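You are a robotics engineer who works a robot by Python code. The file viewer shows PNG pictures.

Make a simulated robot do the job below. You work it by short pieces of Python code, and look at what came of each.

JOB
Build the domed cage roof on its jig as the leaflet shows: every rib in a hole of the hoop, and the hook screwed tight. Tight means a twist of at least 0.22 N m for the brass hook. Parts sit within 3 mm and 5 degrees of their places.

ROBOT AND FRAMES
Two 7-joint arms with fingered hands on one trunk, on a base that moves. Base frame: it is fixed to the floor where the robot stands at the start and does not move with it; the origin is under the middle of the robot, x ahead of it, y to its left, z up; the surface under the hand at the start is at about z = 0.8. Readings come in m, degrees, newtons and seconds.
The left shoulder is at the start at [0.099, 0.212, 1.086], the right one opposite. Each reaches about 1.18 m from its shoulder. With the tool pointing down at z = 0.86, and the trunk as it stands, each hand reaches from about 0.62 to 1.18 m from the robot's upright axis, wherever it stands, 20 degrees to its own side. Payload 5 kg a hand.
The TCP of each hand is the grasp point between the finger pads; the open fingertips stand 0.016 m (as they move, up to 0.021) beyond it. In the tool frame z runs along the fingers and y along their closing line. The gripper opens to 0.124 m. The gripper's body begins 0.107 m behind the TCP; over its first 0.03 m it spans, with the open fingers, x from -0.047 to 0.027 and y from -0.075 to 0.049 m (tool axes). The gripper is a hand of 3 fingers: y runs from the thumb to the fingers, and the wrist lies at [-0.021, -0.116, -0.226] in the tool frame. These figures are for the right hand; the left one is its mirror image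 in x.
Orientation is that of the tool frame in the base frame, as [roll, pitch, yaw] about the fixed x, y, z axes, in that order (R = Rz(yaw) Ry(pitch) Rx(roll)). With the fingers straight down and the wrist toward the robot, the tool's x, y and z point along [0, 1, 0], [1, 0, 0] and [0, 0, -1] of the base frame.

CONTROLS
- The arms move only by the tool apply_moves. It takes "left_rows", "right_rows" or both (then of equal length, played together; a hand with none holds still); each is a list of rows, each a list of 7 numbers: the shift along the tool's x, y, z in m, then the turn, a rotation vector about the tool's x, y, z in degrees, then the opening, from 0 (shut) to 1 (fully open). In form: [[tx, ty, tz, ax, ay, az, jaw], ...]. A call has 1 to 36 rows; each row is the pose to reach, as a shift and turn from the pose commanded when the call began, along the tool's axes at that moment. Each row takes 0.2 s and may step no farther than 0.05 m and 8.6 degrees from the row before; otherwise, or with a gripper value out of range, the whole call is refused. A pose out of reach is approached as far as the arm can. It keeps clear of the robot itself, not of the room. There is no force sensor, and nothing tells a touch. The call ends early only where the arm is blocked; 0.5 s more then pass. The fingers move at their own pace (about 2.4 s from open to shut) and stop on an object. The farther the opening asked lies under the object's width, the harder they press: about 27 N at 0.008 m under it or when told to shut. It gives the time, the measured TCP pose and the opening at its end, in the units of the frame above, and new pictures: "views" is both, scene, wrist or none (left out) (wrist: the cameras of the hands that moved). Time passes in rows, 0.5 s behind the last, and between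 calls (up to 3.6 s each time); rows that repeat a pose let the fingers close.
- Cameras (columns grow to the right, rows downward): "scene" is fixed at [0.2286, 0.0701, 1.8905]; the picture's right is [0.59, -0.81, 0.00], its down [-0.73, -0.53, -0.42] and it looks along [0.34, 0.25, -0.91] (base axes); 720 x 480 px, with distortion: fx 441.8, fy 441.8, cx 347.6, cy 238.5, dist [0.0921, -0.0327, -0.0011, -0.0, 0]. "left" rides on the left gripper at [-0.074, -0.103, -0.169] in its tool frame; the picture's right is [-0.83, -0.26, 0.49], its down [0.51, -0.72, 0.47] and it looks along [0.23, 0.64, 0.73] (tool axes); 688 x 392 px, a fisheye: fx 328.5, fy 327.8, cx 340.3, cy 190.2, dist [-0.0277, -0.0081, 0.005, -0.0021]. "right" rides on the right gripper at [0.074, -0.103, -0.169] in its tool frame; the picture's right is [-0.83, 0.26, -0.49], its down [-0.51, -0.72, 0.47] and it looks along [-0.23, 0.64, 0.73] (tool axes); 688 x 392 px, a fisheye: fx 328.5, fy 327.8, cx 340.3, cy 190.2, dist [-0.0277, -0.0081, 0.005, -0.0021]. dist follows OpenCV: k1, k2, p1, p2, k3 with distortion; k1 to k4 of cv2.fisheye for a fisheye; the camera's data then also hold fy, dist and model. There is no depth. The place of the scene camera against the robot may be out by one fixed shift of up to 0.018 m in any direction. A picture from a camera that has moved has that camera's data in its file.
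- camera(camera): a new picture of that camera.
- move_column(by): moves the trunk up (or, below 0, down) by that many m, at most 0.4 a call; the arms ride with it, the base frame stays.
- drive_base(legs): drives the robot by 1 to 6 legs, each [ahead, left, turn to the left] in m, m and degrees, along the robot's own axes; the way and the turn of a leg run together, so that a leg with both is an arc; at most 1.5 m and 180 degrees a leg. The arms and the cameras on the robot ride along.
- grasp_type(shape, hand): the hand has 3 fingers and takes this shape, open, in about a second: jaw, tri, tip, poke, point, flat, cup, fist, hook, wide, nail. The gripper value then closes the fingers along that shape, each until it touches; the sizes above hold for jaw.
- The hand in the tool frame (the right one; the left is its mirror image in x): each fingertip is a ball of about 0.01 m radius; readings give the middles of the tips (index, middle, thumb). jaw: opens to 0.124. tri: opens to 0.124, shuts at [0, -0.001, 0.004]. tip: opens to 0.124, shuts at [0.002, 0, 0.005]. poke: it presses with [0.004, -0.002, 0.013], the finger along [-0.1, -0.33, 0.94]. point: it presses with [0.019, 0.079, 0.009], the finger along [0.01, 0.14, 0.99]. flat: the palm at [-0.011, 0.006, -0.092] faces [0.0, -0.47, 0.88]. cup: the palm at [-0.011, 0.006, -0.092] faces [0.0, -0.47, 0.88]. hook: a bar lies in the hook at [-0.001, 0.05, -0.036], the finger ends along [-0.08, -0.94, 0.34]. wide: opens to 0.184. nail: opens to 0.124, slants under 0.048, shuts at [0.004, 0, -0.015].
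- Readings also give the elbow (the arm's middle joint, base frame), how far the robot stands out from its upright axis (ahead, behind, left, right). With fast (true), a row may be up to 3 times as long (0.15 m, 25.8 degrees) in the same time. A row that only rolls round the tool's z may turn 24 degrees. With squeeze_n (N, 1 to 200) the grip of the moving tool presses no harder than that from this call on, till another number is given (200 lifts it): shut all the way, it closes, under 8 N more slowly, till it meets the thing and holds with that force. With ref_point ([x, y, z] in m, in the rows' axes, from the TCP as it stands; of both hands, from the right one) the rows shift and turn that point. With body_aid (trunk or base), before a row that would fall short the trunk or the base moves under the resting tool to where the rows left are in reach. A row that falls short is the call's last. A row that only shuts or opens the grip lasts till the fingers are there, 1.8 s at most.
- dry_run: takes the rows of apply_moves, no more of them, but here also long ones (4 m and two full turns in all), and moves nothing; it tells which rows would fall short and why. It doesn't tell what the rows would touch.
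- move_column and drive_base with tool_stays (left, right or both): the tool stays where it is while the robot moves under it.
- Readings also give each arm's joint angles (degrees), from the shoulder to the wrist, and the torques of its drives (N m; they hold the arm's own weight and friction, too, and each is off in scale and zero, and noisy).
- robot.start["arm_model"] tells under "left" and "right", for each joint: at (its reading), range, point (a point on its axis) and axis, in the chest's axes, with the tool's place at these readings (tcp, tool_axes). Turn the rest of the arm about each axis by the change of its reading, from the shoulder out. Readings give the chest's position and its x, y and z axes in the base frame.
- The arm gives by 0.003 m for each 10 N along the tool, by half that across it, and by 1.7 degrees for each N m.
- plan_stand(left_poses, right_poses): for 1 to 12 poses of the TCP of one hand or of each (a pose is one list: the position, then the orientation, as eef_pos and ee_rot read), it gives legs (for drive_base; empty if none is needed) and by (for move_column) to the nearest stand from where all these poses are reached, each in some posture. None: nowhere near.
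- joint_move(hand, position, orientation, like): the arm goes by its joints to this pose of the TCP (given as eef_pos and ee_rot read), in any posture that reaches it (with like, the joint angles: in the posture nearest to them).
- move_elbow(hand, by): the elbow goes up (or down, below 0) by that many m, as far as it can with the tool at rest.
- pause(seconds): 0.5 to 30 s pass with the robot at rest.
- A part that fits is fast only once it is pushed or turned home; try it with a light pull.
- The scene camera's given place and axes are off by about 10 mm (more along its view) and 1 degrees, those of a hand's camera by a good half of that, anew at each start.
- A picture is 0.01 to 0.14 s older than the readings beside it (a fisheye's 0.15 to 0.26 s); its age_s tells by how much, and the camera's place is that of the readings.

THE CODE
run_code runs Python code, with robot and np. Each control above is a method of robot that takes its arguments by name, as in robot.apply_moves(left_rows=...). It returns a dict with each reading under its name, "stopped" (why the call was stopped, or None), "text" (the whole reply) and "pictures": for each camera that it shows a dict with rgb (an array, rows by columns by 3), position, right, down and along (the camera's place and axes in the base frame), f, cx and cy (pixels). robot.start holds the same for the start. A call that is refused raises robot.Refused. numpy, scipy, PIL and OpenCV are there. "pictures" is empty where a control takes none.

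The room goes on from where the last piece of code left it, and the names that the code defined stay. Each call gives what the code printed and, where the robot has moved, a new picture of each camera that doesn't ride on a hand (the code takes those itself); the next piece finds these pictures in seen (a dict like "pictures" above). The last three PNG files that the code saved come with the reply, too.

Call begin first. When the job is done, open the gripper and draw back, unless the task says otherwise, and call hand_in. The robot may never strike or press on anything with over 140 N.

Request:
begin()

```text
The code runs in /workdir/runs/start0.
t: 0.0
left_eef_pos: [0.3959, 0.5497, 1.0318]
left_ee_rot: [180.0, 0.0, 90.0]
left_finger_gap: 0.1235
left_shape: jaw
left_fingertips: [[-0.0093, 0.0714, 0.0046], [0.0159, 0.0708, 0.0054], [-0.0007, -0.0717, 0.0021]]
left_joint angles: [10.2, 61.8, 76.8, 132.7, 88.1, -106.5, 15.6]
left_joint torques: [4.0, 31.08, 12.18, -1.75, -0.27, 1.5, 0.1]
left_elbow: [0.0201, 0.6495, 0.9078]
right_eef_pos: [0.7079, 0.0426, 1.0956]
right_ee_rot: [180.0, 0.0, 90.1]
right_finger_gap: 0.1238
right_shape: jaw
right_fingertips: [[0.0092, 0.0704, 0.0037], [-0.016, 0.0717, 0.0056], [0.0, -0.0718, 0.0019]]
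right_joint angles: [123.1, 20.3, -56.0, 108.8, 57.1, -115.2, 69.5]
right_joint torques: [36.76, -0.61, 15.51, -1.38, -1.06, 0.66, 0.36]
right_elbow: [0.5577, -0.3537, 1.0824]
trunk travel left (down, up): [-0.275, 0.288]
robot x, y, heading: [0.0005, 0.0003, 0.1]
stands out: [0.804, 0.297, 0.725, 0.436]
chest position: [0.0817, 0.0003, 1.0989]
chest axes: [[0.8074, 0.0, -0.59], [0.0, 1.0, 0.0], [0.59, 0.0, 0.8074]]
at 0 s; pictures: scene
```

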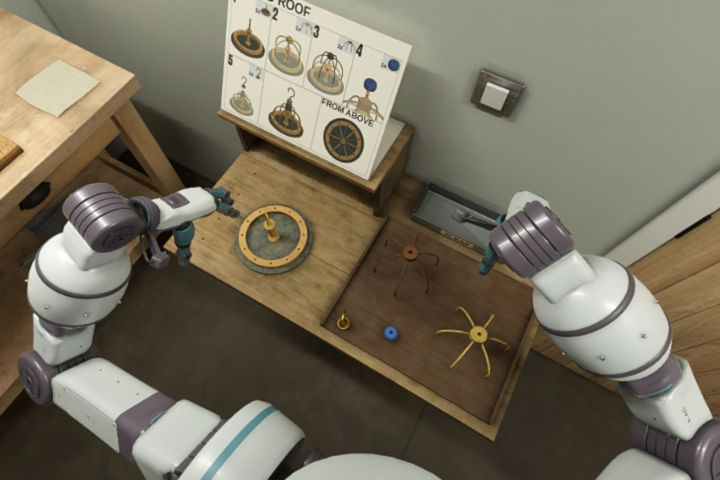

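```python
from PIL import Image
import cv2
print(robot.start.keys())
print(robot.start['arm_model'])
def save(p,name,scale=1,crop=None):
    im=p['rgb']
    if crop: im=im[crop[1]:crop[3],crop[0]:crop[2]]
    im=cv2.resize(im,None,fx=scale,fy=scale,interpolation=cv2.INTER_CUBIC)
    Image.fromarray(im).save(name)
P={}
for c in ['scene','left','right']:
    r=robot.camera(camera=c); P[c]=r['pictures'][c]
    print({k:v for k,v in P[c].items() if k!='rgb'})
save(P['scene'],'a.png',5,(200,0,430,190))
save(P['left'],'b.png',2)
save(P['right'],'c.png',2)
```

```text
dict_keys(['stopped', 'text', 't', 'left_eef_pos', 'left_ee_rot', 'left_finger_gap', 'left_shape', 'left_fingertips', 'left_joint angles', 'left_joint torques', 'left_elbow', 'right_eef_pos', 'right_ee_rot', 'right_finger_gap', 'right_shape', 'right_fingertips', 'right_joint angles', 'right_joint torques', 'right_elbow', 'trunk travel left (down, up)', 'robot x, y, heading', 'stands out', 'chest position', 'chest axes', 'pictures', 'arm_model'])
{'left': {'at': [10.19, 61.75, 76.84, 132.66, 88.12, -106.46, 15.61], 'range': [[-66.0, 170.0], [-23.0, 147.0], [-147.0, 147.0], [2.0, 144.0], [-164.0, 164.0], [-115.0, 115.0], [-172.0, 172.0]], 'point': [[0.02, 0.128, 0.0], [0.02, 0.2117, 0.0], [0.032, 0.3382, -0.0669], [0.0627, 0.6497, -0.1911], [0.0661, 0.6477, -0.0453], [0.065, 0.5702, 0.2448], [0.1177, 0.5702, 0.2288]], 'axis': [[0.0, -1.0, 0.0], [0.9842, 0.0, 0.1769], [-0.0837, -0.8809, 0.4658], [0.9939, -0.1078, -0.0251], [0.0036, 0.2581, -0.9661], [-0.078, -0.9631, -0.2576], [-0.9571, 0.0, 0.2897]], 'slides': [False, False, False, False, False, False, False], 'tcp': [0.2916, 0.5489, 0.131], 'tool_axes': [[0.0, 1.0, 0.0001], [0.8074, -0.0001, 0.59], [0.59, 0.0, -0.8074]]}, 'right': {'at': [123.13, 20.34, -55.95, 108.83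, 57.07, -115.17, 69.45], 'range': [[-66.0, 170.0], [-23.0, 147.0], [-147.0, 147.0], [2.0, 144.0], [-164.0, 164.0], [-115.0, 115.0], [-172.0, 172.0]], 'point': [[0.02, -0.1279, 0.0], [0.02, -0.2117, 0.0], [0.1327, -0.2616, 0.0736], [0.3933, -0.3501, 0.2677], [0.3747, -0.2332, 0.3527], [0.2802, 0.0213, 0.481], [0.3328, 0.0213, 0.4651]], 'axis': [[0.0, -1.0, 0.0], [0.5466, 0.0, -0.8374], [0.7852, -0.3476, 0.5125], [-0.6159, -0.525, 0.5875], [-0.3149, 0.8475, 0.4273], [0.2714, -0.351, 0.8962], [0.9571, 0.0, -0.2898]], 'slides': [False, False, False, False, False, False, False], 'tcp': [0.5067, 0.0427, 0.3673], 'tool_axes': [[0.0, 1.0, 0.0], [0.8074, 0.0, 0.5899], [0.5899, 0.0, -0.8074]]}}
{'position': array([0.2286, 0.0701, 1.8905]), 'right': array([ 0.5877, -0.8091,  0.    ]), 'down': array([-0.7335, -0.5328, -0.422 ]), 'along': array([ 0.3414,  0.248 , -0.9066]), 'f': 441.8, 'cx': 347.6, 'cy': 238.5, 'fy': 441.8, 'dist': array([ 0.0921, -0.0327, -0.0011, -0.    ,  0.    ]), 'model': 'radial', 'age_s': 0.027}
{'position': array([0.2941, 0.475 , 1.2013]), 'right': array([-0.2623, -0.8305, -0.4915]), 'down': array([-0.7216,  0.507 , -0.4715]), 'along': array([ 0.6407,  0.2311, -0.7321]), 'f': 328.5, 'cx': 340.3, 'cy': 190.2, 'fy': 327.8, 'dist': array([-0.0277, -0.0081,  0.005 , -0.0021]), 'model': 'fisheye', 'age_s': 0.204}
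{'position': array([0.6054, 0.1163, 1.2654]), 'right': array([ 0.2619, -0.83  ,  0.4925]), 'down': array([-0.7216, -0.5073, -0.4712]), 'along': array([ 0.6409, -0.232 , -0.7318]), 'f': 328.5, 'cx': 340.3, 'cy': 190.2, 'fy': 327.8, 'dist': array([-0.0277, -0.0081,  0.005 , -0.0021]), 'model': 'fisheye', 'age_s': 0.248}
at 0 s; pictures: a.png, b.png, c.png
```

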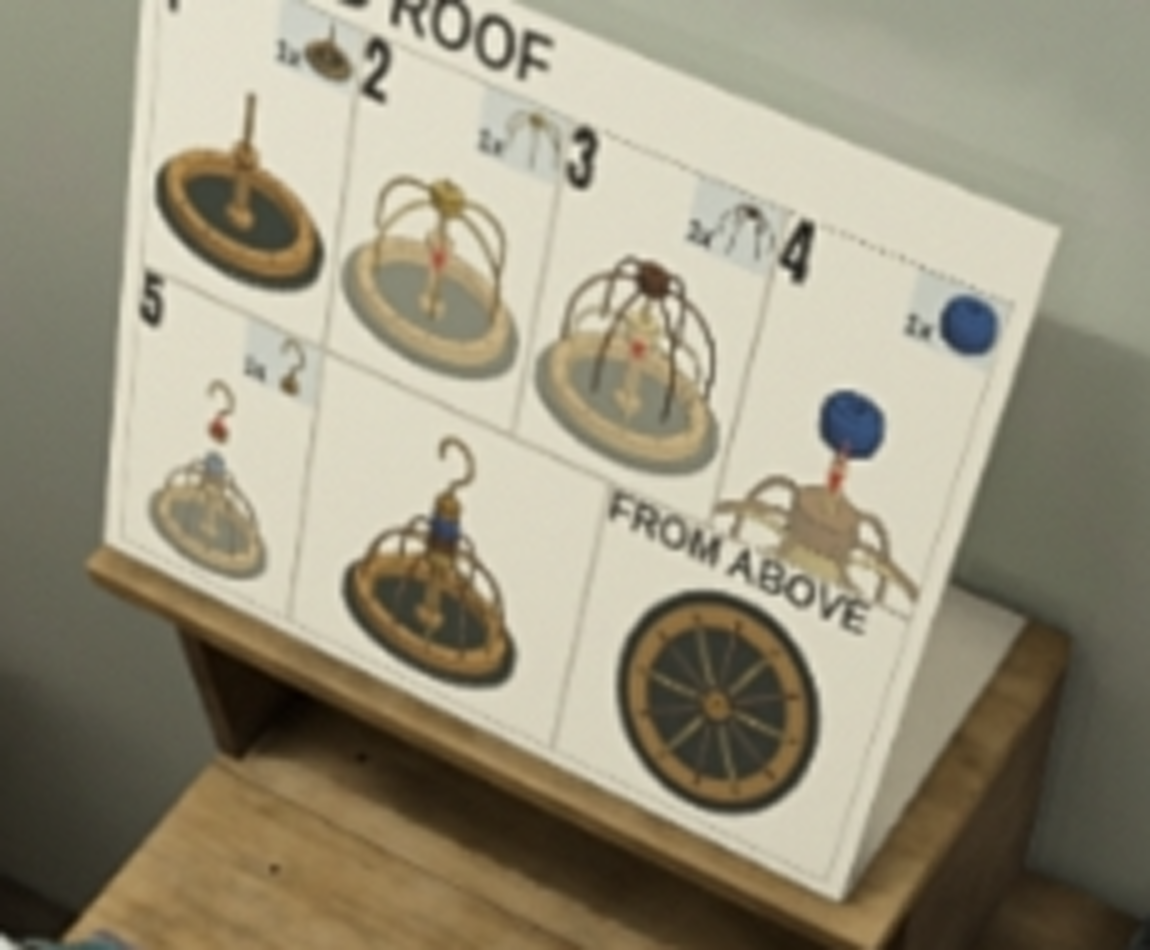

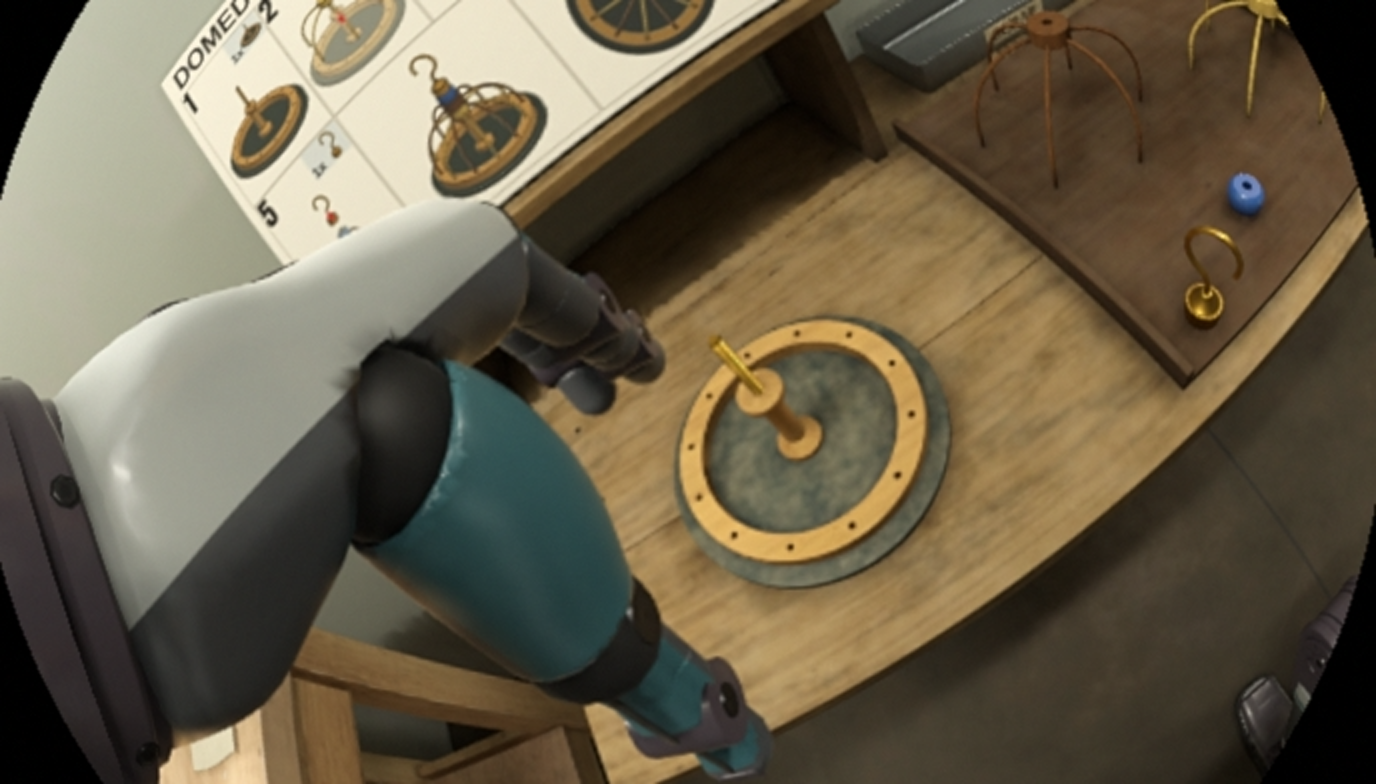

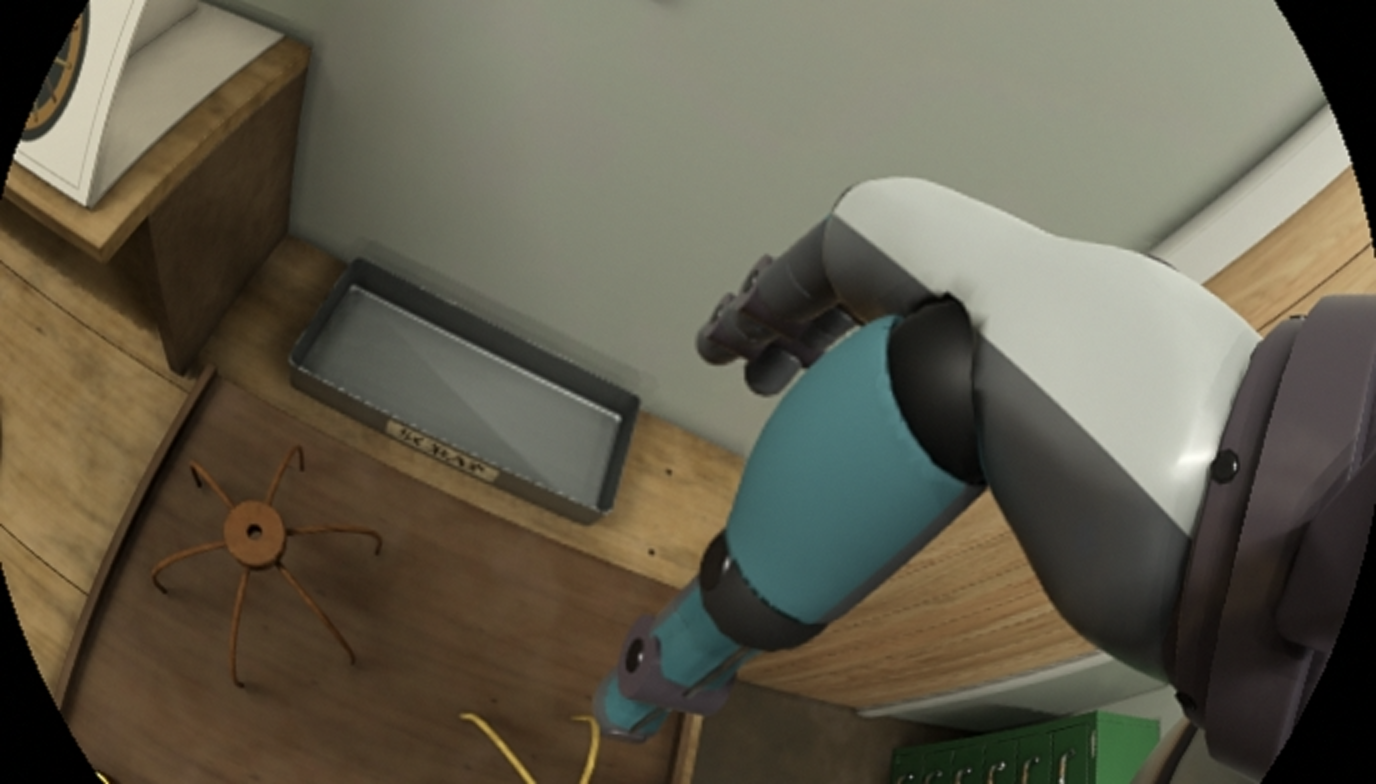

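```python
from scipy.spatial.transform import Rotation as Rot
from scipy.optimize import least_squares
np.set_printoptions(precision=4,suppress=True,linewidth=150)
def Kmat(p): return np.array([[p['f'],0,p['cx']],[0,p['fy'],p['cy']],[0,0,1.]])
def Rc(p): 
    M=np.array([p['right'],p['down'],p['along']]).T
    u,s,vt=np.linalg.svd(M); return u@vt
def ray(p,uv):
    uv=np.array(uv,float).reshape(-1,1,2)
    if p['model']=='fisheye': n=cv2.fisheye.undistortPoints(uv,Kmat(p),np.array(p['dist'],float))
    else: n=cv2.undistortPoints(uv,Kmat(p),np.array(p['dist'],float))
    n=n.reshape(-1,2); d=np.c_[n,np.ones(len(n))]@Rc(p).T
    d/=np.linalg.norm(d,axis=1)[:,None]
    return d if len(d)>1 else d[0]
def proj(p,X):
    X=np.array(X,float).reshape(-1,3); c=(X-p['position'])@Rc(p)
    if p['model']=='fisheye':
        r=np.hypot(c[:,0],c[:,1]); th=np.arctan2(r,c[:,2]); k=p['dist']
        td=th*(1+k[0]*th**2+k[1]*th**4+k[2]*th**6+k[3]*th**8)
        s=td/np.maximum(r,1e-12)
        uv=np.c_[p['f']*s*c[:,0]+p['cx'],p['fy']*s*c[:,1]+p['cy']]
    else:
        uv=cv2.projectPoints(c,np.zeros(3),np.zeros(3),Kmat(p),np.array(p['dist'],float))[0].reshape(-1,2)
    return uv if len(uv)>1 else uv[0]
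def onz(p,uv,z):
    d=ray(p,uv); t=(z-p['position'][2])/d[...,2]
    return p['position']+d*np.array(t)[...,None]
def tri(obs):
    A=np.zeros((3,3));b=np.zeros(3)
    for p,uv in obs:
        d=ray(p,uv);M=np.eye(3)-np.outer(d,d);A+=M;b+=M@p['position']
    X=np.linalg.solve(A,b)
    return X,[proj(p,X)-np.array(uv) for p,uv in obs]
def zoom(p,name,crop,scale,marks=None,grid=10):
    x0,y0,x1,y1=crop
    im=p['rgb'][y0:y1,x0:x1]
    im=np.ascontiguousarray(cv2.resize(im,None,fx=scale,fy=scale,interpolation=cv2.INTER_CUBIC))
    if grid:
        for x in range((x0//grid+1)*grid,x1,grid):
            X=int((x-x0+.5)*scale); cv2.line(im,(X,0),(X,6),(255,255,0),1)
            if x%(2*grid)==0: cv2.putText(im,str(x),(X-12,18),0,.4,(255,255,0),1)
        for y in range((y0//grid+1)*grid,y1,grid):
            Y=int((y-y0+.5)*scale); cv2.line(im,(0,Y),(6,Y),(255,255,0),1)
            if y%(2*grid)==0: cv2.putText(im,str(y),(8,Y+4),0,.4,(255,255,0),1)
    if marks is not None:
        for m in np.array(marks).reshape(-1,2):
            c=(int(round((m[0]-x0+.5)*scale-.5)),int(round((m[1]-y0+.5)*scale-.5)))
            cv2.drawMarker(im,c,(255,0,255),cv2.MARKER_CROSS,7,1)
    if name: Image.fromarray(im).save(name)
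    return im
zoom(P['scene'],'a.png',(220,190,540,400),4)
zoom(P['left'],'b.png',(320,140,490,310),6)
zoom(P['left'],'c.png',(470,0,688,180),6)
```

```text
at 0 s; pictures: a.png, b.png, c.png
```

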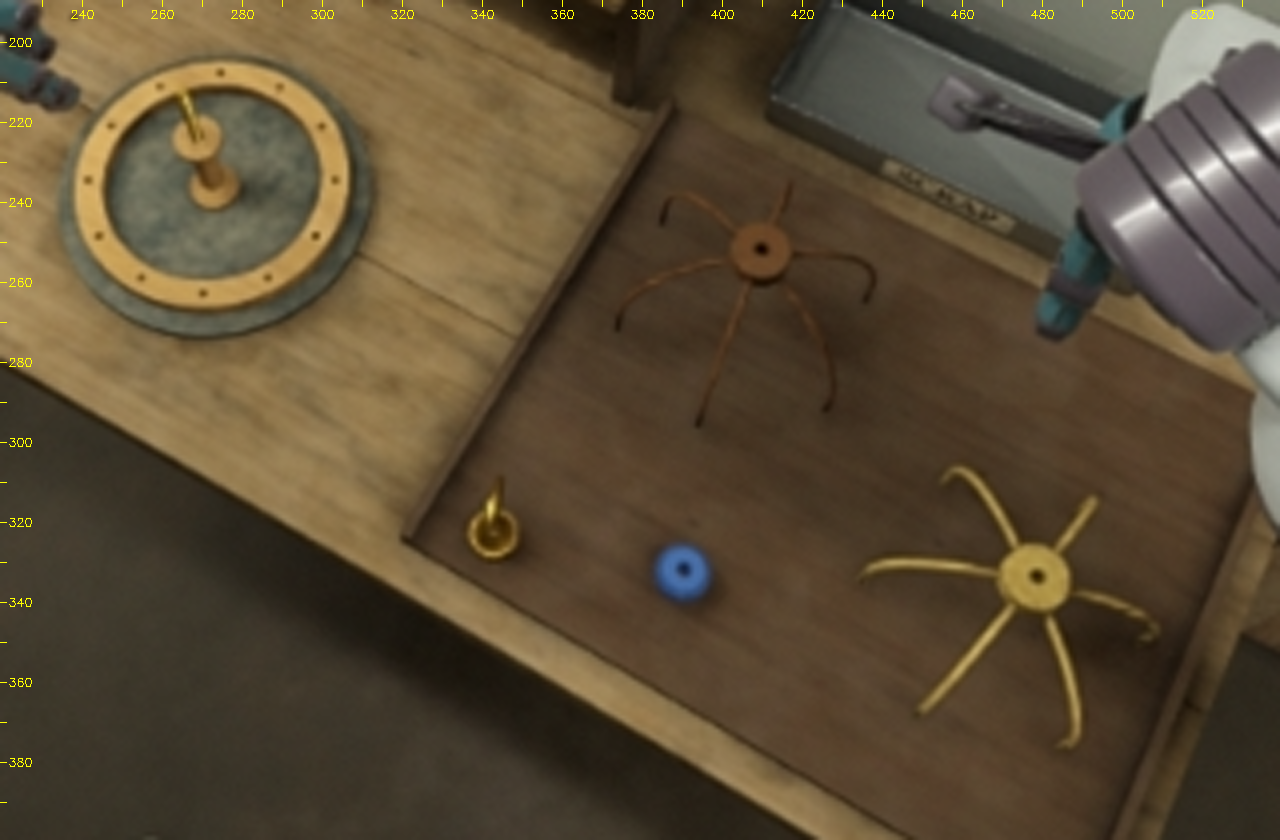

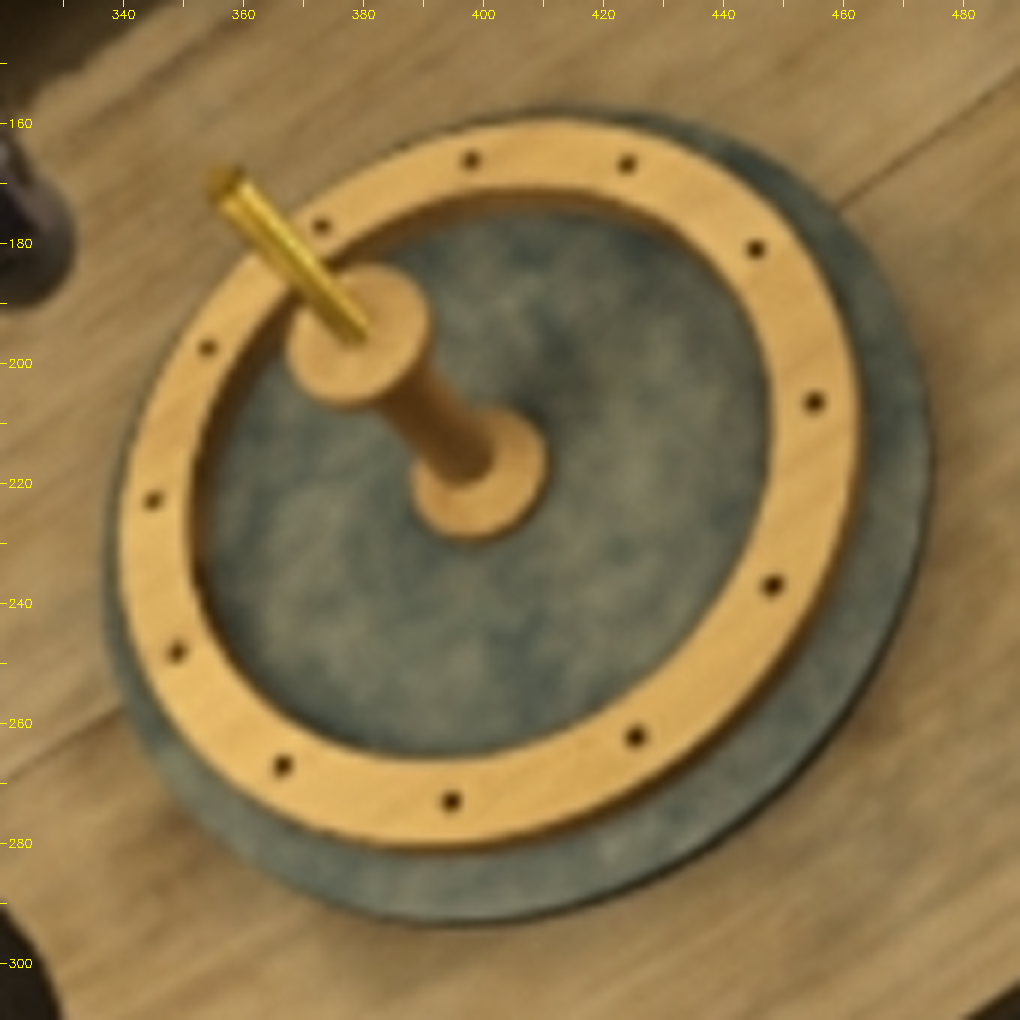

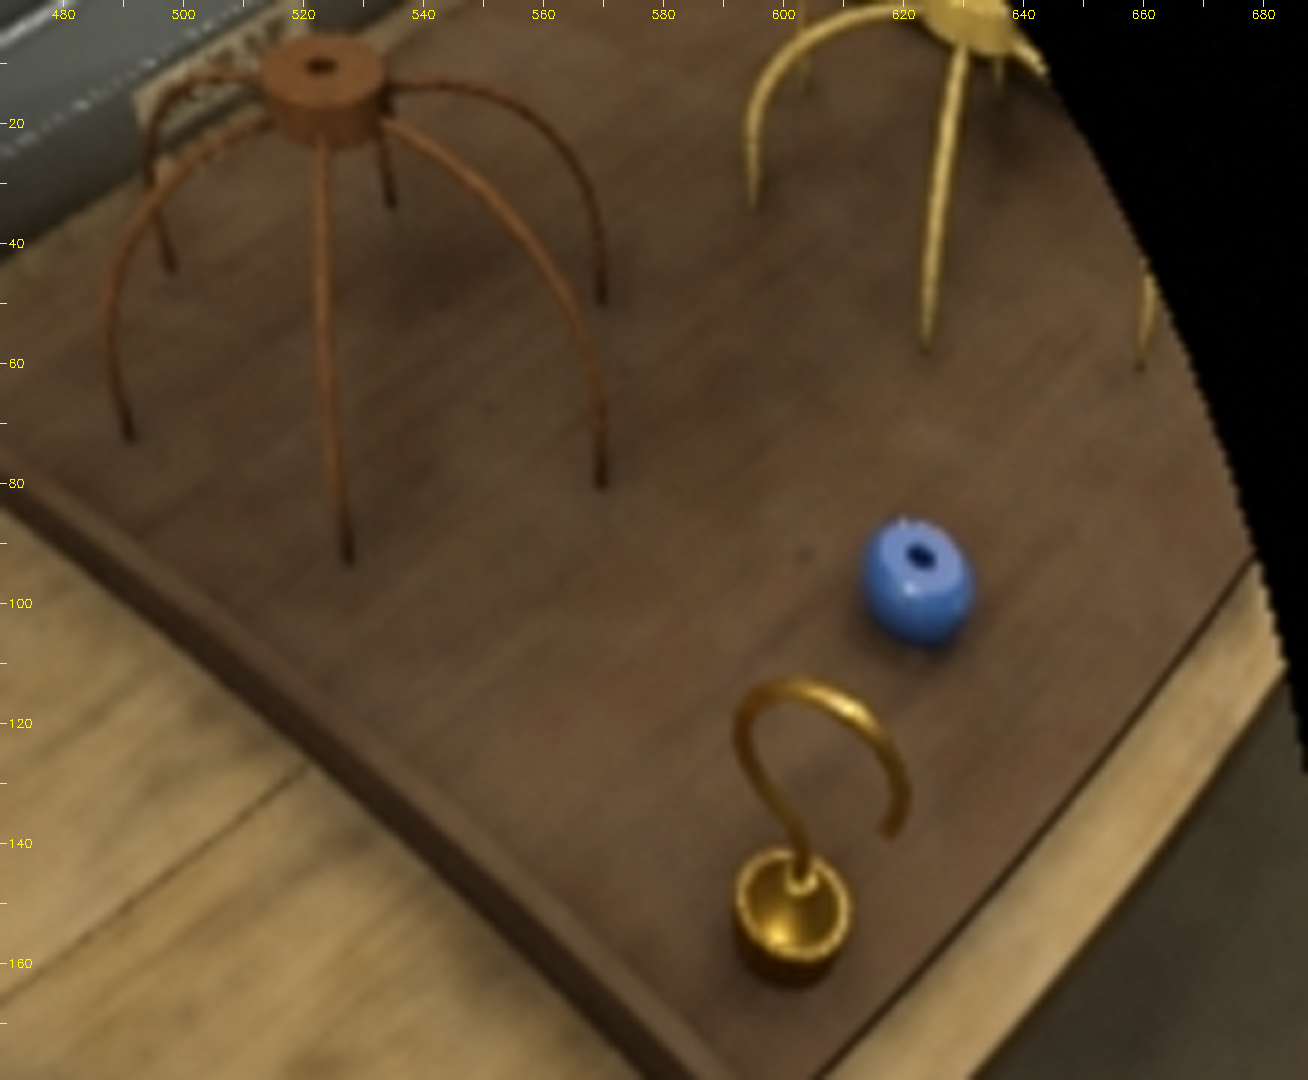

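```python
S,L,Rr=P['scene'],P['left'],P['right']
print('pin top',tri([(S,(265,212)),(L,(357,169.5))]))
print('collar',tri([(S,(268.3,224)),(L,(379,195))]))
print('copper hub',tri([(S,(409.8,251.5)),(L,(523,10.5)),(Rr,(127,265.5))]))
print('copper hub LR',tri([(L,(523,10.5)),(Rr,(127,265.5))]))
print('bead',tri([(S,(390.3,331.8)),(L,(623,92))]))
print('hook',tri([(S,(342.5,322.5)),(L,(601.5,150))]))
print('foot',tri([(S,(374,271.5)),(L,(491,72.5))]))
print('foot',tri([(S,(394,295.5)),(L,(527.5,93))]))
print('foot',tri([(S,(426,292)),(L,(569.5,80.5))]))
hl=[(398,166),(424,166.7),(445.3,181),(455,206.5),(448.2,237),(425.4,262.3),(394.6,273),(366.6,267),(349,248),(345,222.8),(354,197.3),(373,177)]
for z in (0.8,0.81,0.82):
    X=onz(L,hl,z); c=X.mean(0); print(z,c,np.linalg.norm(X-c,axis=1),np.degrees(np.arctan2(*(X-c)[:,[1,0]].T)))
hs=[(274.6,207.4),(289.3,211.3),(300,221),(303.3,234.4),(298.3,248.3),(286.5,258.6),(270.2,262.6),(254.8,258.7),(244.2,248.4),(241.6,234.2),(247.4,220.8),(259.4,211)]
for z in (0.8,0.81,0.82):
    X=onz(S,hs,z); c=X.mean(0); print(z,c,np.linalg.norm(X-c,axis=1),np.degrees(np.arctan2(*(X-c)[:,[1,0]].T)))
for uv in [(320,324),(386,216),(495,438),(535,288),(168,240),(245,152),(375,195),(220,112),(413,125),(412,45),(372,180)]: print(uv,onz(S,uv,0.8))
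```

```text
pin top (array([0.5215, 0.5276, 0.9551]), [array([-0.0984, -0.1914]), array([0.4908, 0.0429])])
collar (array([0.518 , 0.5262, 0.9014]), [array([-0.2506, -0.668 ]), array([1.5156, 0.2769])])
copper hub (array([0.6636, 0.1952, 0.9134]), [array([ 1.9433, -1.9661]), array([-0.7653,  0.9178]), array([-2.4109,  5.3792])])
copper hub LR (array([0.6678, 0.1937, 0.9136]), [array([-1.8623, -0.503 ]), array([0.5901, 2.8921])])
bead (array([0.4914, 0.133 , 0.8311]), [array([ 0.433 , -1.4124]), array([1.709 , 1.4332])])
hook (array([0.4434, 0.2399, 0.8255]), [array([ 0.5457, -1.4887]), array([1.9807, 1.8708])])
foot (array([0.6152, 0.2733, 0.8454]), [array([ -1.8307, -13.773 ]), array([21.6725,  7.0091])])
foot (array([0.6263, 0.2027, 0.7425]), [array([ -0.1283, -12.3622]), array([16.183 ,  7.2896])])
foot (array([0.6518, 0.1156, 0.7298]), [array([-0.6023,  3.4253]), array([-3.8617, -2.6369])])
0.8 [0.5469 0.5339 0.8   ] [0.0864 0.0867 0.0864 0.0864 0.0864 0.0867 0.0866 0.0864 0.0863 0.0864 0.0863 0.0864] [ -24.3911  -54.0554  -84.2119 -114.2902 -144.4279 -174.5612  155.5968  125.7981   95.6714   65.7619   35.5813    5.4988]
0.81 [0.5406 0.5324 0.81  ] [0.0842 0.0846 0.0843 0.0842 0.0843 0.0845 0.0844 0.0843 0.0842 0.0843 0.0842 0.0843] [ -24.3911  -54.0554  -84.2119 -114.2902 -144.4279 -174.5612  155.5968  125.7981   95.6714   65.7619   35.5813    5.4988]
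0.82 [0.5343 0.5309 0.82  ] [0.0821 0.0824 0.0821 0.0821 0.0821 0.0823 0.0823 0.0821 0.082  0.0821 0.082  0.0821] [ -24.3911  -54.0554  -84.2119 -114.2902 -144.4279 -174.5612  155.5968  125.7981   95.6714   65.7619   35.5813    5.4988]
0.8 [0.5291 0.5413 0.8   ] [0.0837 0.0826 0.0835 0.0836 0.0831 0.083  0.0829 0.083  0.0838 0.0837 0.083  0.0833] [  36.1074    5.7614  -24.6495  -54.1154  -84.0468 -113.5548 -144.1863 -174.2069  155.9603  125.7726   96.1265   65.9668]
0.81 [0.5264 0.537  0.81  ] [0.0829 0.0819 0.0828 0.0829 0.0824 0.0822 0.0822 0.0822 0.083  0.083  0.0822 0.0825] [  36.1074    5.7614  -24.6495  -54.1154  -84.0468 -113.5548 -144.1863 -174.2069  155.9603  125.7726   96.1265   65.9668]
0.82 [0.5236 0.5327 0.82  ] [0.0822 0.0811 0.082  0.0821 0.0816 0.0815 0.0814 0.0815 0.0823 0.0822 0.0815 0.0817] [  36.1074    5.7614  -24.6495  -54.1154  -84.0468 -113.5548 -144.1863 -174.2069  155.9603  125.7726   96.1265   65.9668]
(320, 324) [0.4088 0.286  0.8   ]
(386, 216) [0.7581 0.3225 0.8   ]
(495, 438) [ 0.4373 -0.1802  0.8   ]
(535, 288) [ 0.8072 -0.1     0.8   ]
(168, 240) [0.3525 0.7552 0.8   ]
(245, 152) [0.6893 0.7811 0.8   ]
(375, 195) [0.7957 0.3856 0.8   ]
(220, 112) [0.7561 0.9405 0.8   ]
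(413, 125) [1.0672 0.4316 0.8   ]
(412, 45) [1.3425 0.6132 0.8   ]
(372, 180) [0.8319 0.421  0.8   ]
at 0 s; pictures: none, as the robot has not moved
```

```python
st={'r':robot.start}
def Rof(e): return Rot.from_euler('xyz',e,degrees=True).as_matrix()
def pose(h,r=None):
    r=r or st['r']; return np.array(r[h+'_eef_pos'],float),Rof(r[h+'_ee_rot'])
cmd={h:pose(h) for h in ('left','right')}
jaw={'left':1.0,'right':1.0}
def Rz(a): return Rot.from_euler('z',a,degrees=True).as_matrix()
def Ry(a): return Rot.from_euler('y',a,degrees=True).as_matrix()
def Rx(a): return Rot.from_euler('x',a,degrees=True).as_matrix()
R0=Rof([180,0,90])
def down(yaw=0,tilt=0): return Rz(yaw)@Ry(-tilt)@R0   # yaw: heading of tool y; tilt>0 fingers point ahead
def show(h,r=None):
    r=r or st['r']
    print('t',r['t'],h,r[h+'_eef_pos'],r[h+'_ee_rot'],'gap',r[h+'_finger_gap'],'q',r[h+'_joint angles'],'stop',r['stopped'])
def path(h,p,R,step=0.03,astep=6,j=None,start=None):
    p0,Q0=start or cmd[h]
    p=np.array(p,float); rv=Rot.from_matrix(Q0.T@R).as_rotvec()
    n=int(max(1,np.ceil(np.linalg.norm(p-p0)/step-1e-6),np.ceil(np.degrees(np.linalg.norm(rv))/astep-1e-6)))
    return [(p0+(p-p0)*i/n,Q0@Rot.from_rotvec(rv*i/n).as_matrix(),jaw[h] if j is None else j) for i in range(1,n+1)]
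def torows(h,W):
    p0,Q0=cmd[h]
    return [[*map(float,Q0.T@(p-p0)),*map(float,np.degrees(Rot.from_matrix(Q0.T@R).as_rotvec())),float(j)] for p,R,j in W]
def play(h,W,quiet=False,**kw):
    for i in range(0,len(W),36):
        w=W[i:i+36]
        r=robot.apply_moves(**{h+'_rows':torows(h,w)},**kw); st['r']=r
        cmd[h]=(w[-1][0].copy(),w[-1][1].copy()); jaw[h]=w[-1][2]
        p,R=pose(h); e=np.linalg.norm(p-cmd[h][0]); ea=np.degrees(Rot.from_matrix(R.T@cmd[h][1]).magnitude())
        if r['stopped'] or e>0.008 or ea>4:
            print('!!! stopped',r['stopped'],e,ea); print(r['text']); 
            if r['stopped']: cmd[h]=(p,R)
            raise RuntimeError('stopped')
    if not quiet: show(h)
    return r
def go(h,p=None,R=None,step=0.03,astep=6,j=None,**kw):
    if p is None: p=cmd[h][0]
    if R is None: R=cmd[h][1]
    return play(h,path(h,p,R,step,astep,j),**kw)
def dry(h,W):
    r=robot.dry_run(**{h+'_rows':torows(h,W)}); print(r['text']); return r
LOG=[]
def snap(h):
    r=robot.camera(camera=h); p=dict(r['pictures'][h])
    if h+'_eef_pos' in r: st['r']=r
    if h!='scene':
        p['tcp'],p['Rt']=pose(h); p['h']=h; p['cmd']=cmd[h]; p['q']=st['r'][h+'_joint angles']; p['tips']=st['r'][h+'_fingertips']
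    p['id']=len(LOG); LOG.append(p); return p
r=robot.camera(camera='left'); print(r.keys()); print(r['text'])
a=snap('left'); b=snap('right')
dry('left',path('left',[0.50,0.60,1.12],down(10,30),1,100))
```

```text
dict_keys(['stopped', 'text', 'taken', 'pictures'])
taken
every row is in reach
left fingertips at the last pose, as now bent (base frame): [[0.564, 0.601, 1.152], [0.56, 0.626, 1.151], [0.439, 0.589, 1.082]]
at 0 s; pictures: scene
```

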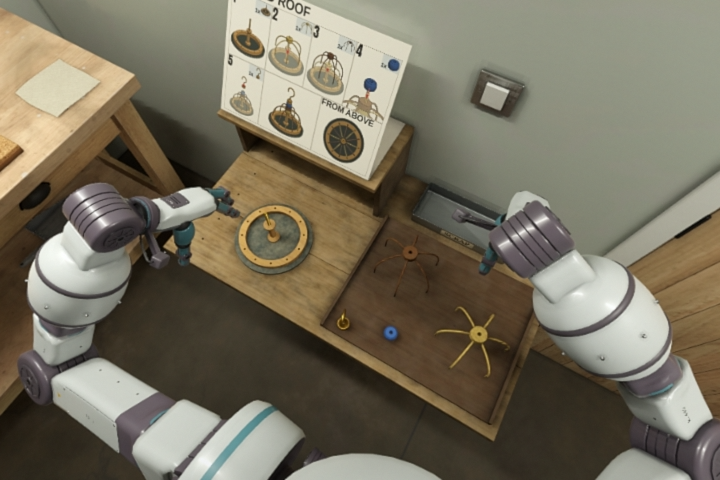

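```python
print('shelf corner',tri([(S,(375,192)),(Rr,(52,128))]))
print('leaflet br',tri([(S,(368.5,180)),(Rr,(44,103))]))
print('leaflet tl?',onz(L,(81,41),1.1),onz(L,(81,41),1.15), onz(S,(412,45),1.15),onz(S,(412,45),1.2),onz(S,(220,112),0.95))
go('left',[0.48,0.58,1.13],down(10,28))
a=snap('left'); save(a,'a.png',2)
```

```text
shelf corner (array([0.7162, 0.3407, 0.9786]), [array([ 0.8324, -2.3313]), array([-1.8659,  5.3528])])
leaflet br (array([0.7273, 0.3678, 0.9913]), [array([ 0.9456, -2.1004]), array([-2.1417,  4.6915])])
leaflet tl? [-0.5683 -0.0433  1.1   ] [-0.1426  0.2125  1.15  ] [0.985  0.4389 1.15  ] [0.9339 0.414  1.2   ] [0.6836 0.8208 0.95  ]
t 1.5 left [0.4809, 0.578, 1.1301] [152.1, 0.0, 99.7] gap 0.1237 q [14.3, 62.9, 76.4, 132.8, 73.3, -85.9, 21.4] stop None
at 2 s; pictures: scene, a.png
```

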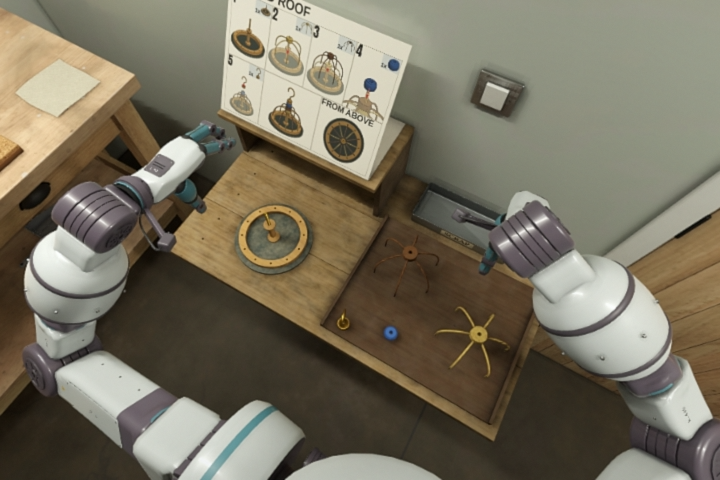

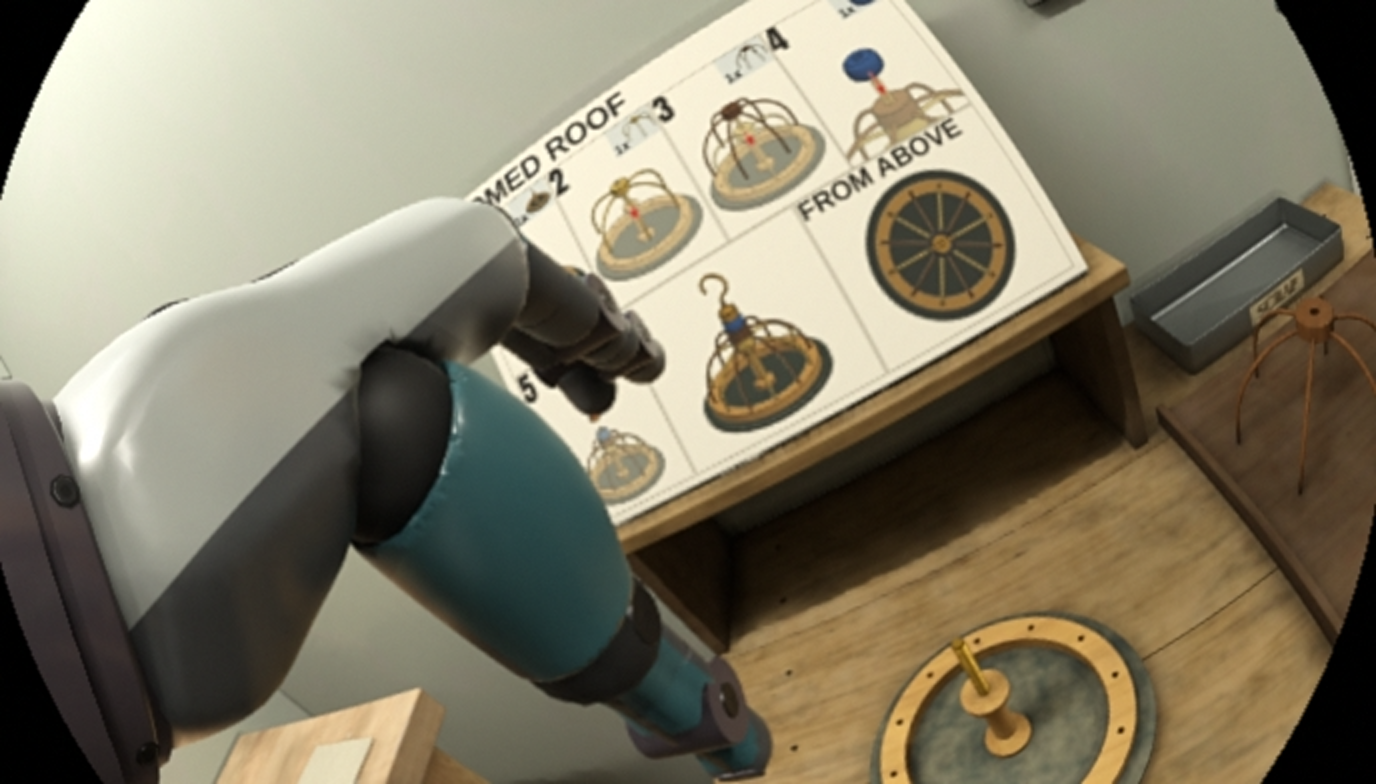

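```python
go('left',[0.58,0.66,1.17],down(20,30))
a=snap('left'); save(a,'a.png',2)
def virt(p,target,fov,size=900,up=(0,0,1),name=None):
    z=np.array(target,float)-p['position']; z/=np.linalg.norm(z)
    x=np.cross(z,np.array(up,float)); x/=np.linalg.norm(x); y=np.cross(z,x)
    f=size/2/np.tan(np.radians(fov/2))
    u,v=np.meshgrid(np.arange(size)-size/2,np.arange(size)-size/2)
    D=z+u[...,None]/f*x+v[...,None]/f*y
    uv=proj(p,p['position']+D.reshape(-1,3)).reshape(size,size,2).astype(np.float32)
    im=cv2.remap(p['rgb'],uv[...,0],uv[...,1],cv2.INTER_CUBIC)
    if name: Image.fromarray(im).save(name)
    return im
virt(a,[0.75,0.58,1.11],80,1300,name='b.png');
```

```text
t 3.1 left [0.581, 0.6585, 1.1694] [150.1, 0.1, 109.8] gap 0.1237 q [13.5, 74.1, 67.6, 119.1, 61.2, -77.6, 27.8] stop None
at 3 s; pictures: scene, a.png, b.png
```

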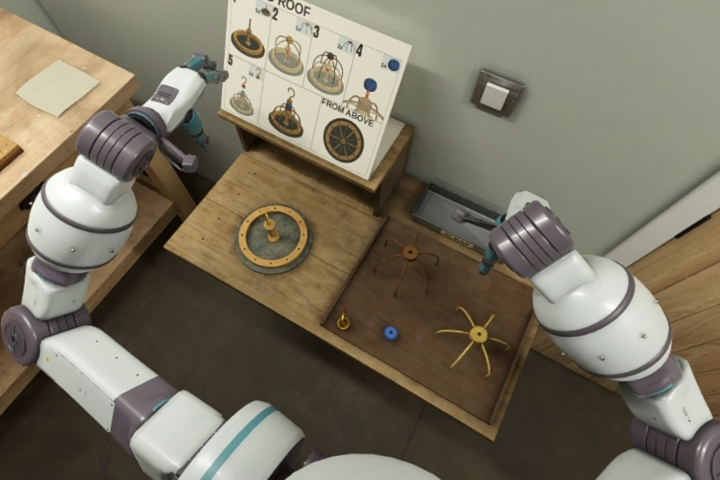

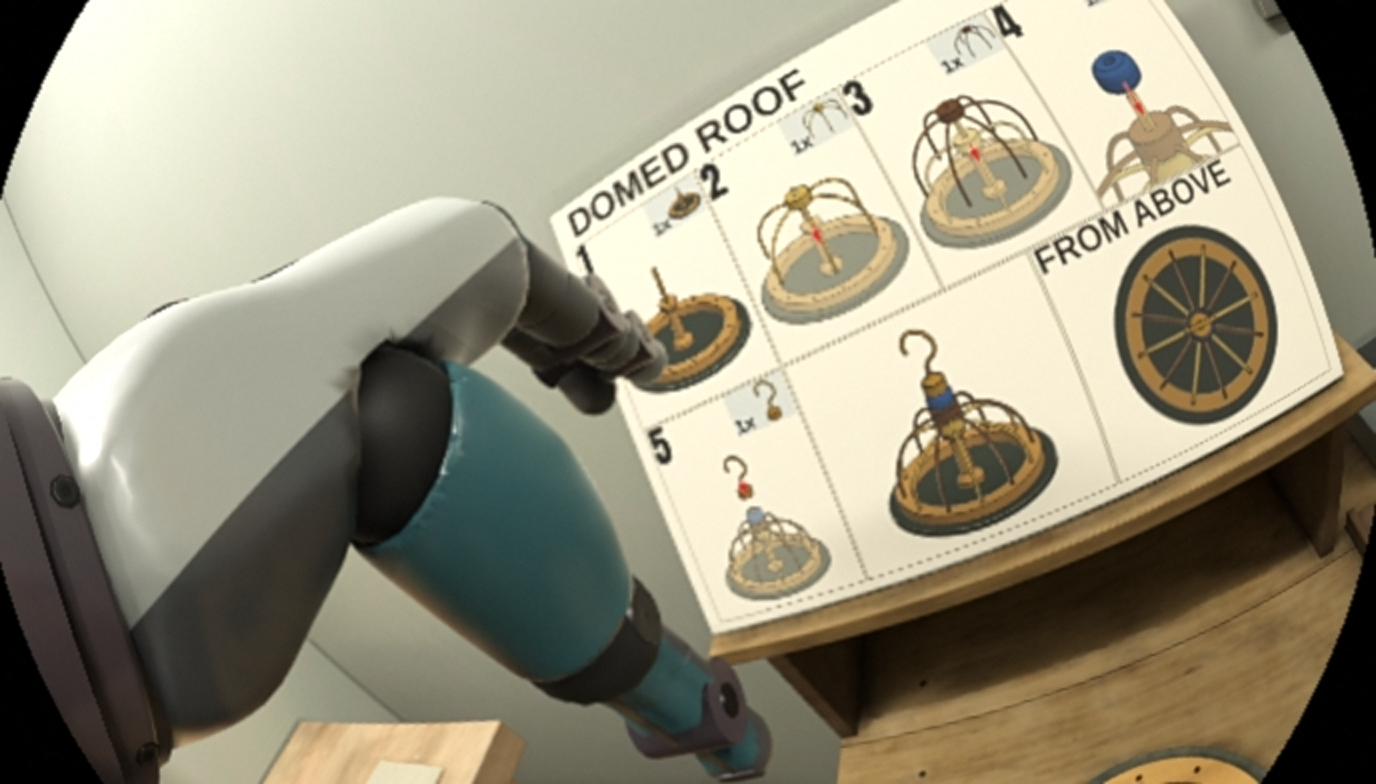

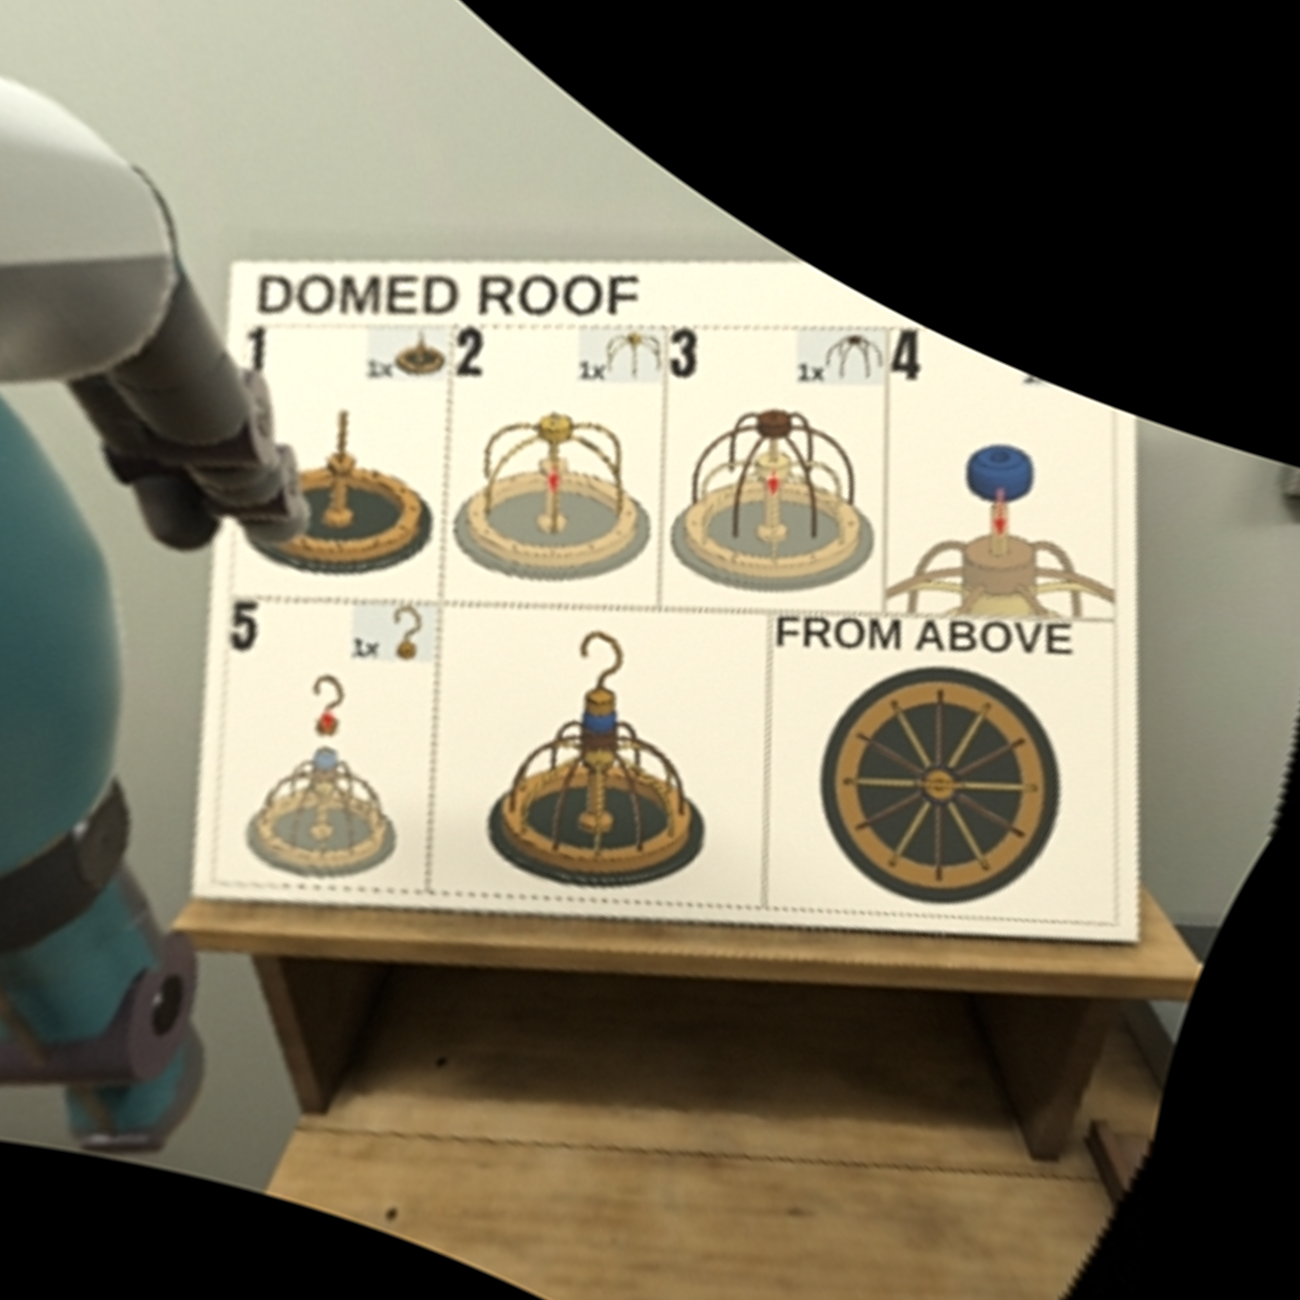

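```python
print('bench',tri([(S,(135,77)),(a,(245,361))]))
go('left',[0.50,0.60,1.10],down(10,10))
CAL=[L]
L['tcp'],L['Rt']=pose('left',robot.start); L['h']='left'
poses=[([0.50,0.60,1.04],down(0,0)),([0.52,0.62,1.00],down(25,0)),([0.50,0.64,1.02],down(-20,10)),([0.55,0.58,1.03],down(45,0)),([0.46,0.60,0.98],down(0,20))]
for p,R in poses:
    r=robot.dry_run(left_rows=torows('left',path('left',p,R,1,100))); print(r['text'])
```

```text
bench (array([0.6522, 1.1172, 0.9184]), [array([ 1.145 , -0.6804]), array([-0.8818,  1.3775])])
t 4.6 left [0.4995, 0.599, 1.1] [169.6, -0.2, 99.8] gap 0.1237 q [10.9, 71.6, 72.5, 123.2, 77.9, -94.4, 21.8] stop None
every row is in reach
left fingertips at the last pose, as now bent (base frame): [[0.571, 0.59, 1.036], [0.572, 0.615, 1.035], [0.428, 0.599, 1.038]]
every row is in reach
left fingertips at the last pose, as now bent (base frame): [[0.588, 0.641, 0.996], [0.578, 0.664, 0.995], [0.454, 0.589, 0.998]]
every row is in reach
left fingertips at the last pose, as now bent (base frame): [[0.563, 0.607, 1.028], [0.572, 0.63, 1.028], [0.433, 0.663, 1.006]]
every row is in reach
left fingertips at the last pose, as now bent (base frame): [[0.606, 0.623, 1.026], [0.589, 0.641, 1.025], [0.499, 0.528, 1.028]]
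every row is in reach
left fingertips at the last pose, as now bent (base frame): [[0.528, 0.59, 1.001], [0.529, 0.615, 1.0], [0.393, 0.599, 0.954]]
at 5 s; pictures: scene
```

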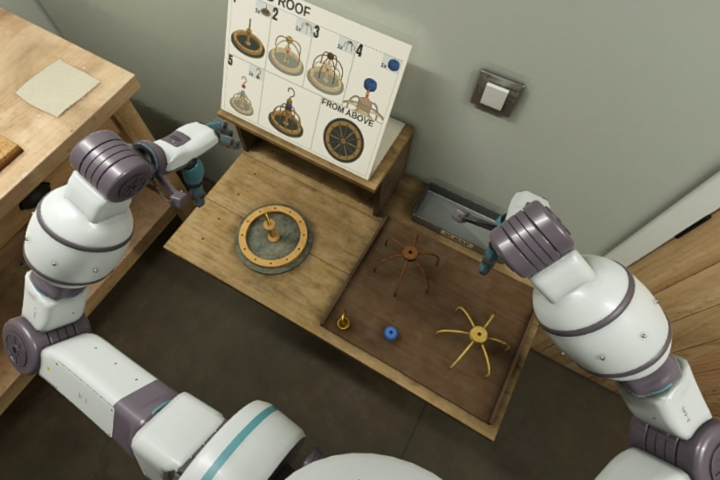

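```python
def hold(h,n=2,j=None): return [(cmd[h][0],cmd[h][1],jaw[h] if j is None else j)]*n
def gosnap(h,p,R,**kw):
    W=path(h,p,R,**kw); play(h,W+[W[-1]]*2); return snap(h)
def mosaic(ims,name,cols=2):
    ims=list(ims)
    while len(ims)%cols: ims.append(np.zeros_like(ims[0]))
    Image.fromarray(np.vstack([np.hstack(ims[i:i+cols]) for i in range(0,len(ims),cols)])).save(name)
CAL.append(snap('left'))
for p,R in poses: CAL.append(gosnap('left',p,R))
mosaic([c['rgb'] for c in CAL[1:]],'a.png')
for c in CAL:
    print(c['Rt'].T@(c['position']-c['tcp']), np.degrees(Rot.from_matrix(c['Rt'].T@Rc(c)).as_rotvec()))
```

```text
t 5.8 left [0.4994, 0.6001, 1.0396] [180.0, -0.2, 89.9] gap 0.1237 q [8.6, 71.5, 67.6, 119.0, 84.0, -95.2, 11.7] stop None
t 7.4 left [0.5193, 0.6199, 1.0006] [180.0, -0.1, 115.0] gap 0.1237 q [5.6, 71.7, 63.5, 122.5, 67.9, -95.9, 35.2] stop None
t 9.7 left [0.4979, 0.6393, 1.0205] [169.8, 0.0, 70.1] gap 0.1237 q [11.5, 65.0, 67.0, 110.9, 95.1, -89.0, -16.5] stop None
t 12.8 left [0.5486, 0.5778, 1.0291] [179.7, 0.1, 135.0] gap 0.1237 q [4.7, 82.9, 59.6, 124.6, 64.1, -103.3, 63.9] stop None
t 15.1 left [0.4601, 0.5998, 0.9813] [159.9, 0.1, 90.0] gap 0.1237 q [6.9, 49.4, 72.2, 130.7, 78.4, -80.2, 1.5] stop None
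[-0.0747 -0.1018 -0.1695] [ -31.7224  -48.8276 -144.1803]
[-0.0742 -0.1017 -0.1695] [ -31.8627  -48.8303 -144.3878]
[-0.0737 -0.102  -0.1702] [ -31.6347  -49.0586 -144.292 ]
[-0.0757 -0.1019 -0.1684] [ -31.8808  -48.9611 -144.0979]
[-0.0729 -0.1    -0.168 ] [ -31.6893  -48.8406 -144.1894]
[-0.0752 -0.1016 -0.1701] [ -31.9525  -48.8287 -144.1176]
[-0.0756 -0.1032 -0.1685] [ -31.7283  -48.9048 -144.2088]
at 15 s; pictures: scene, a.png
```

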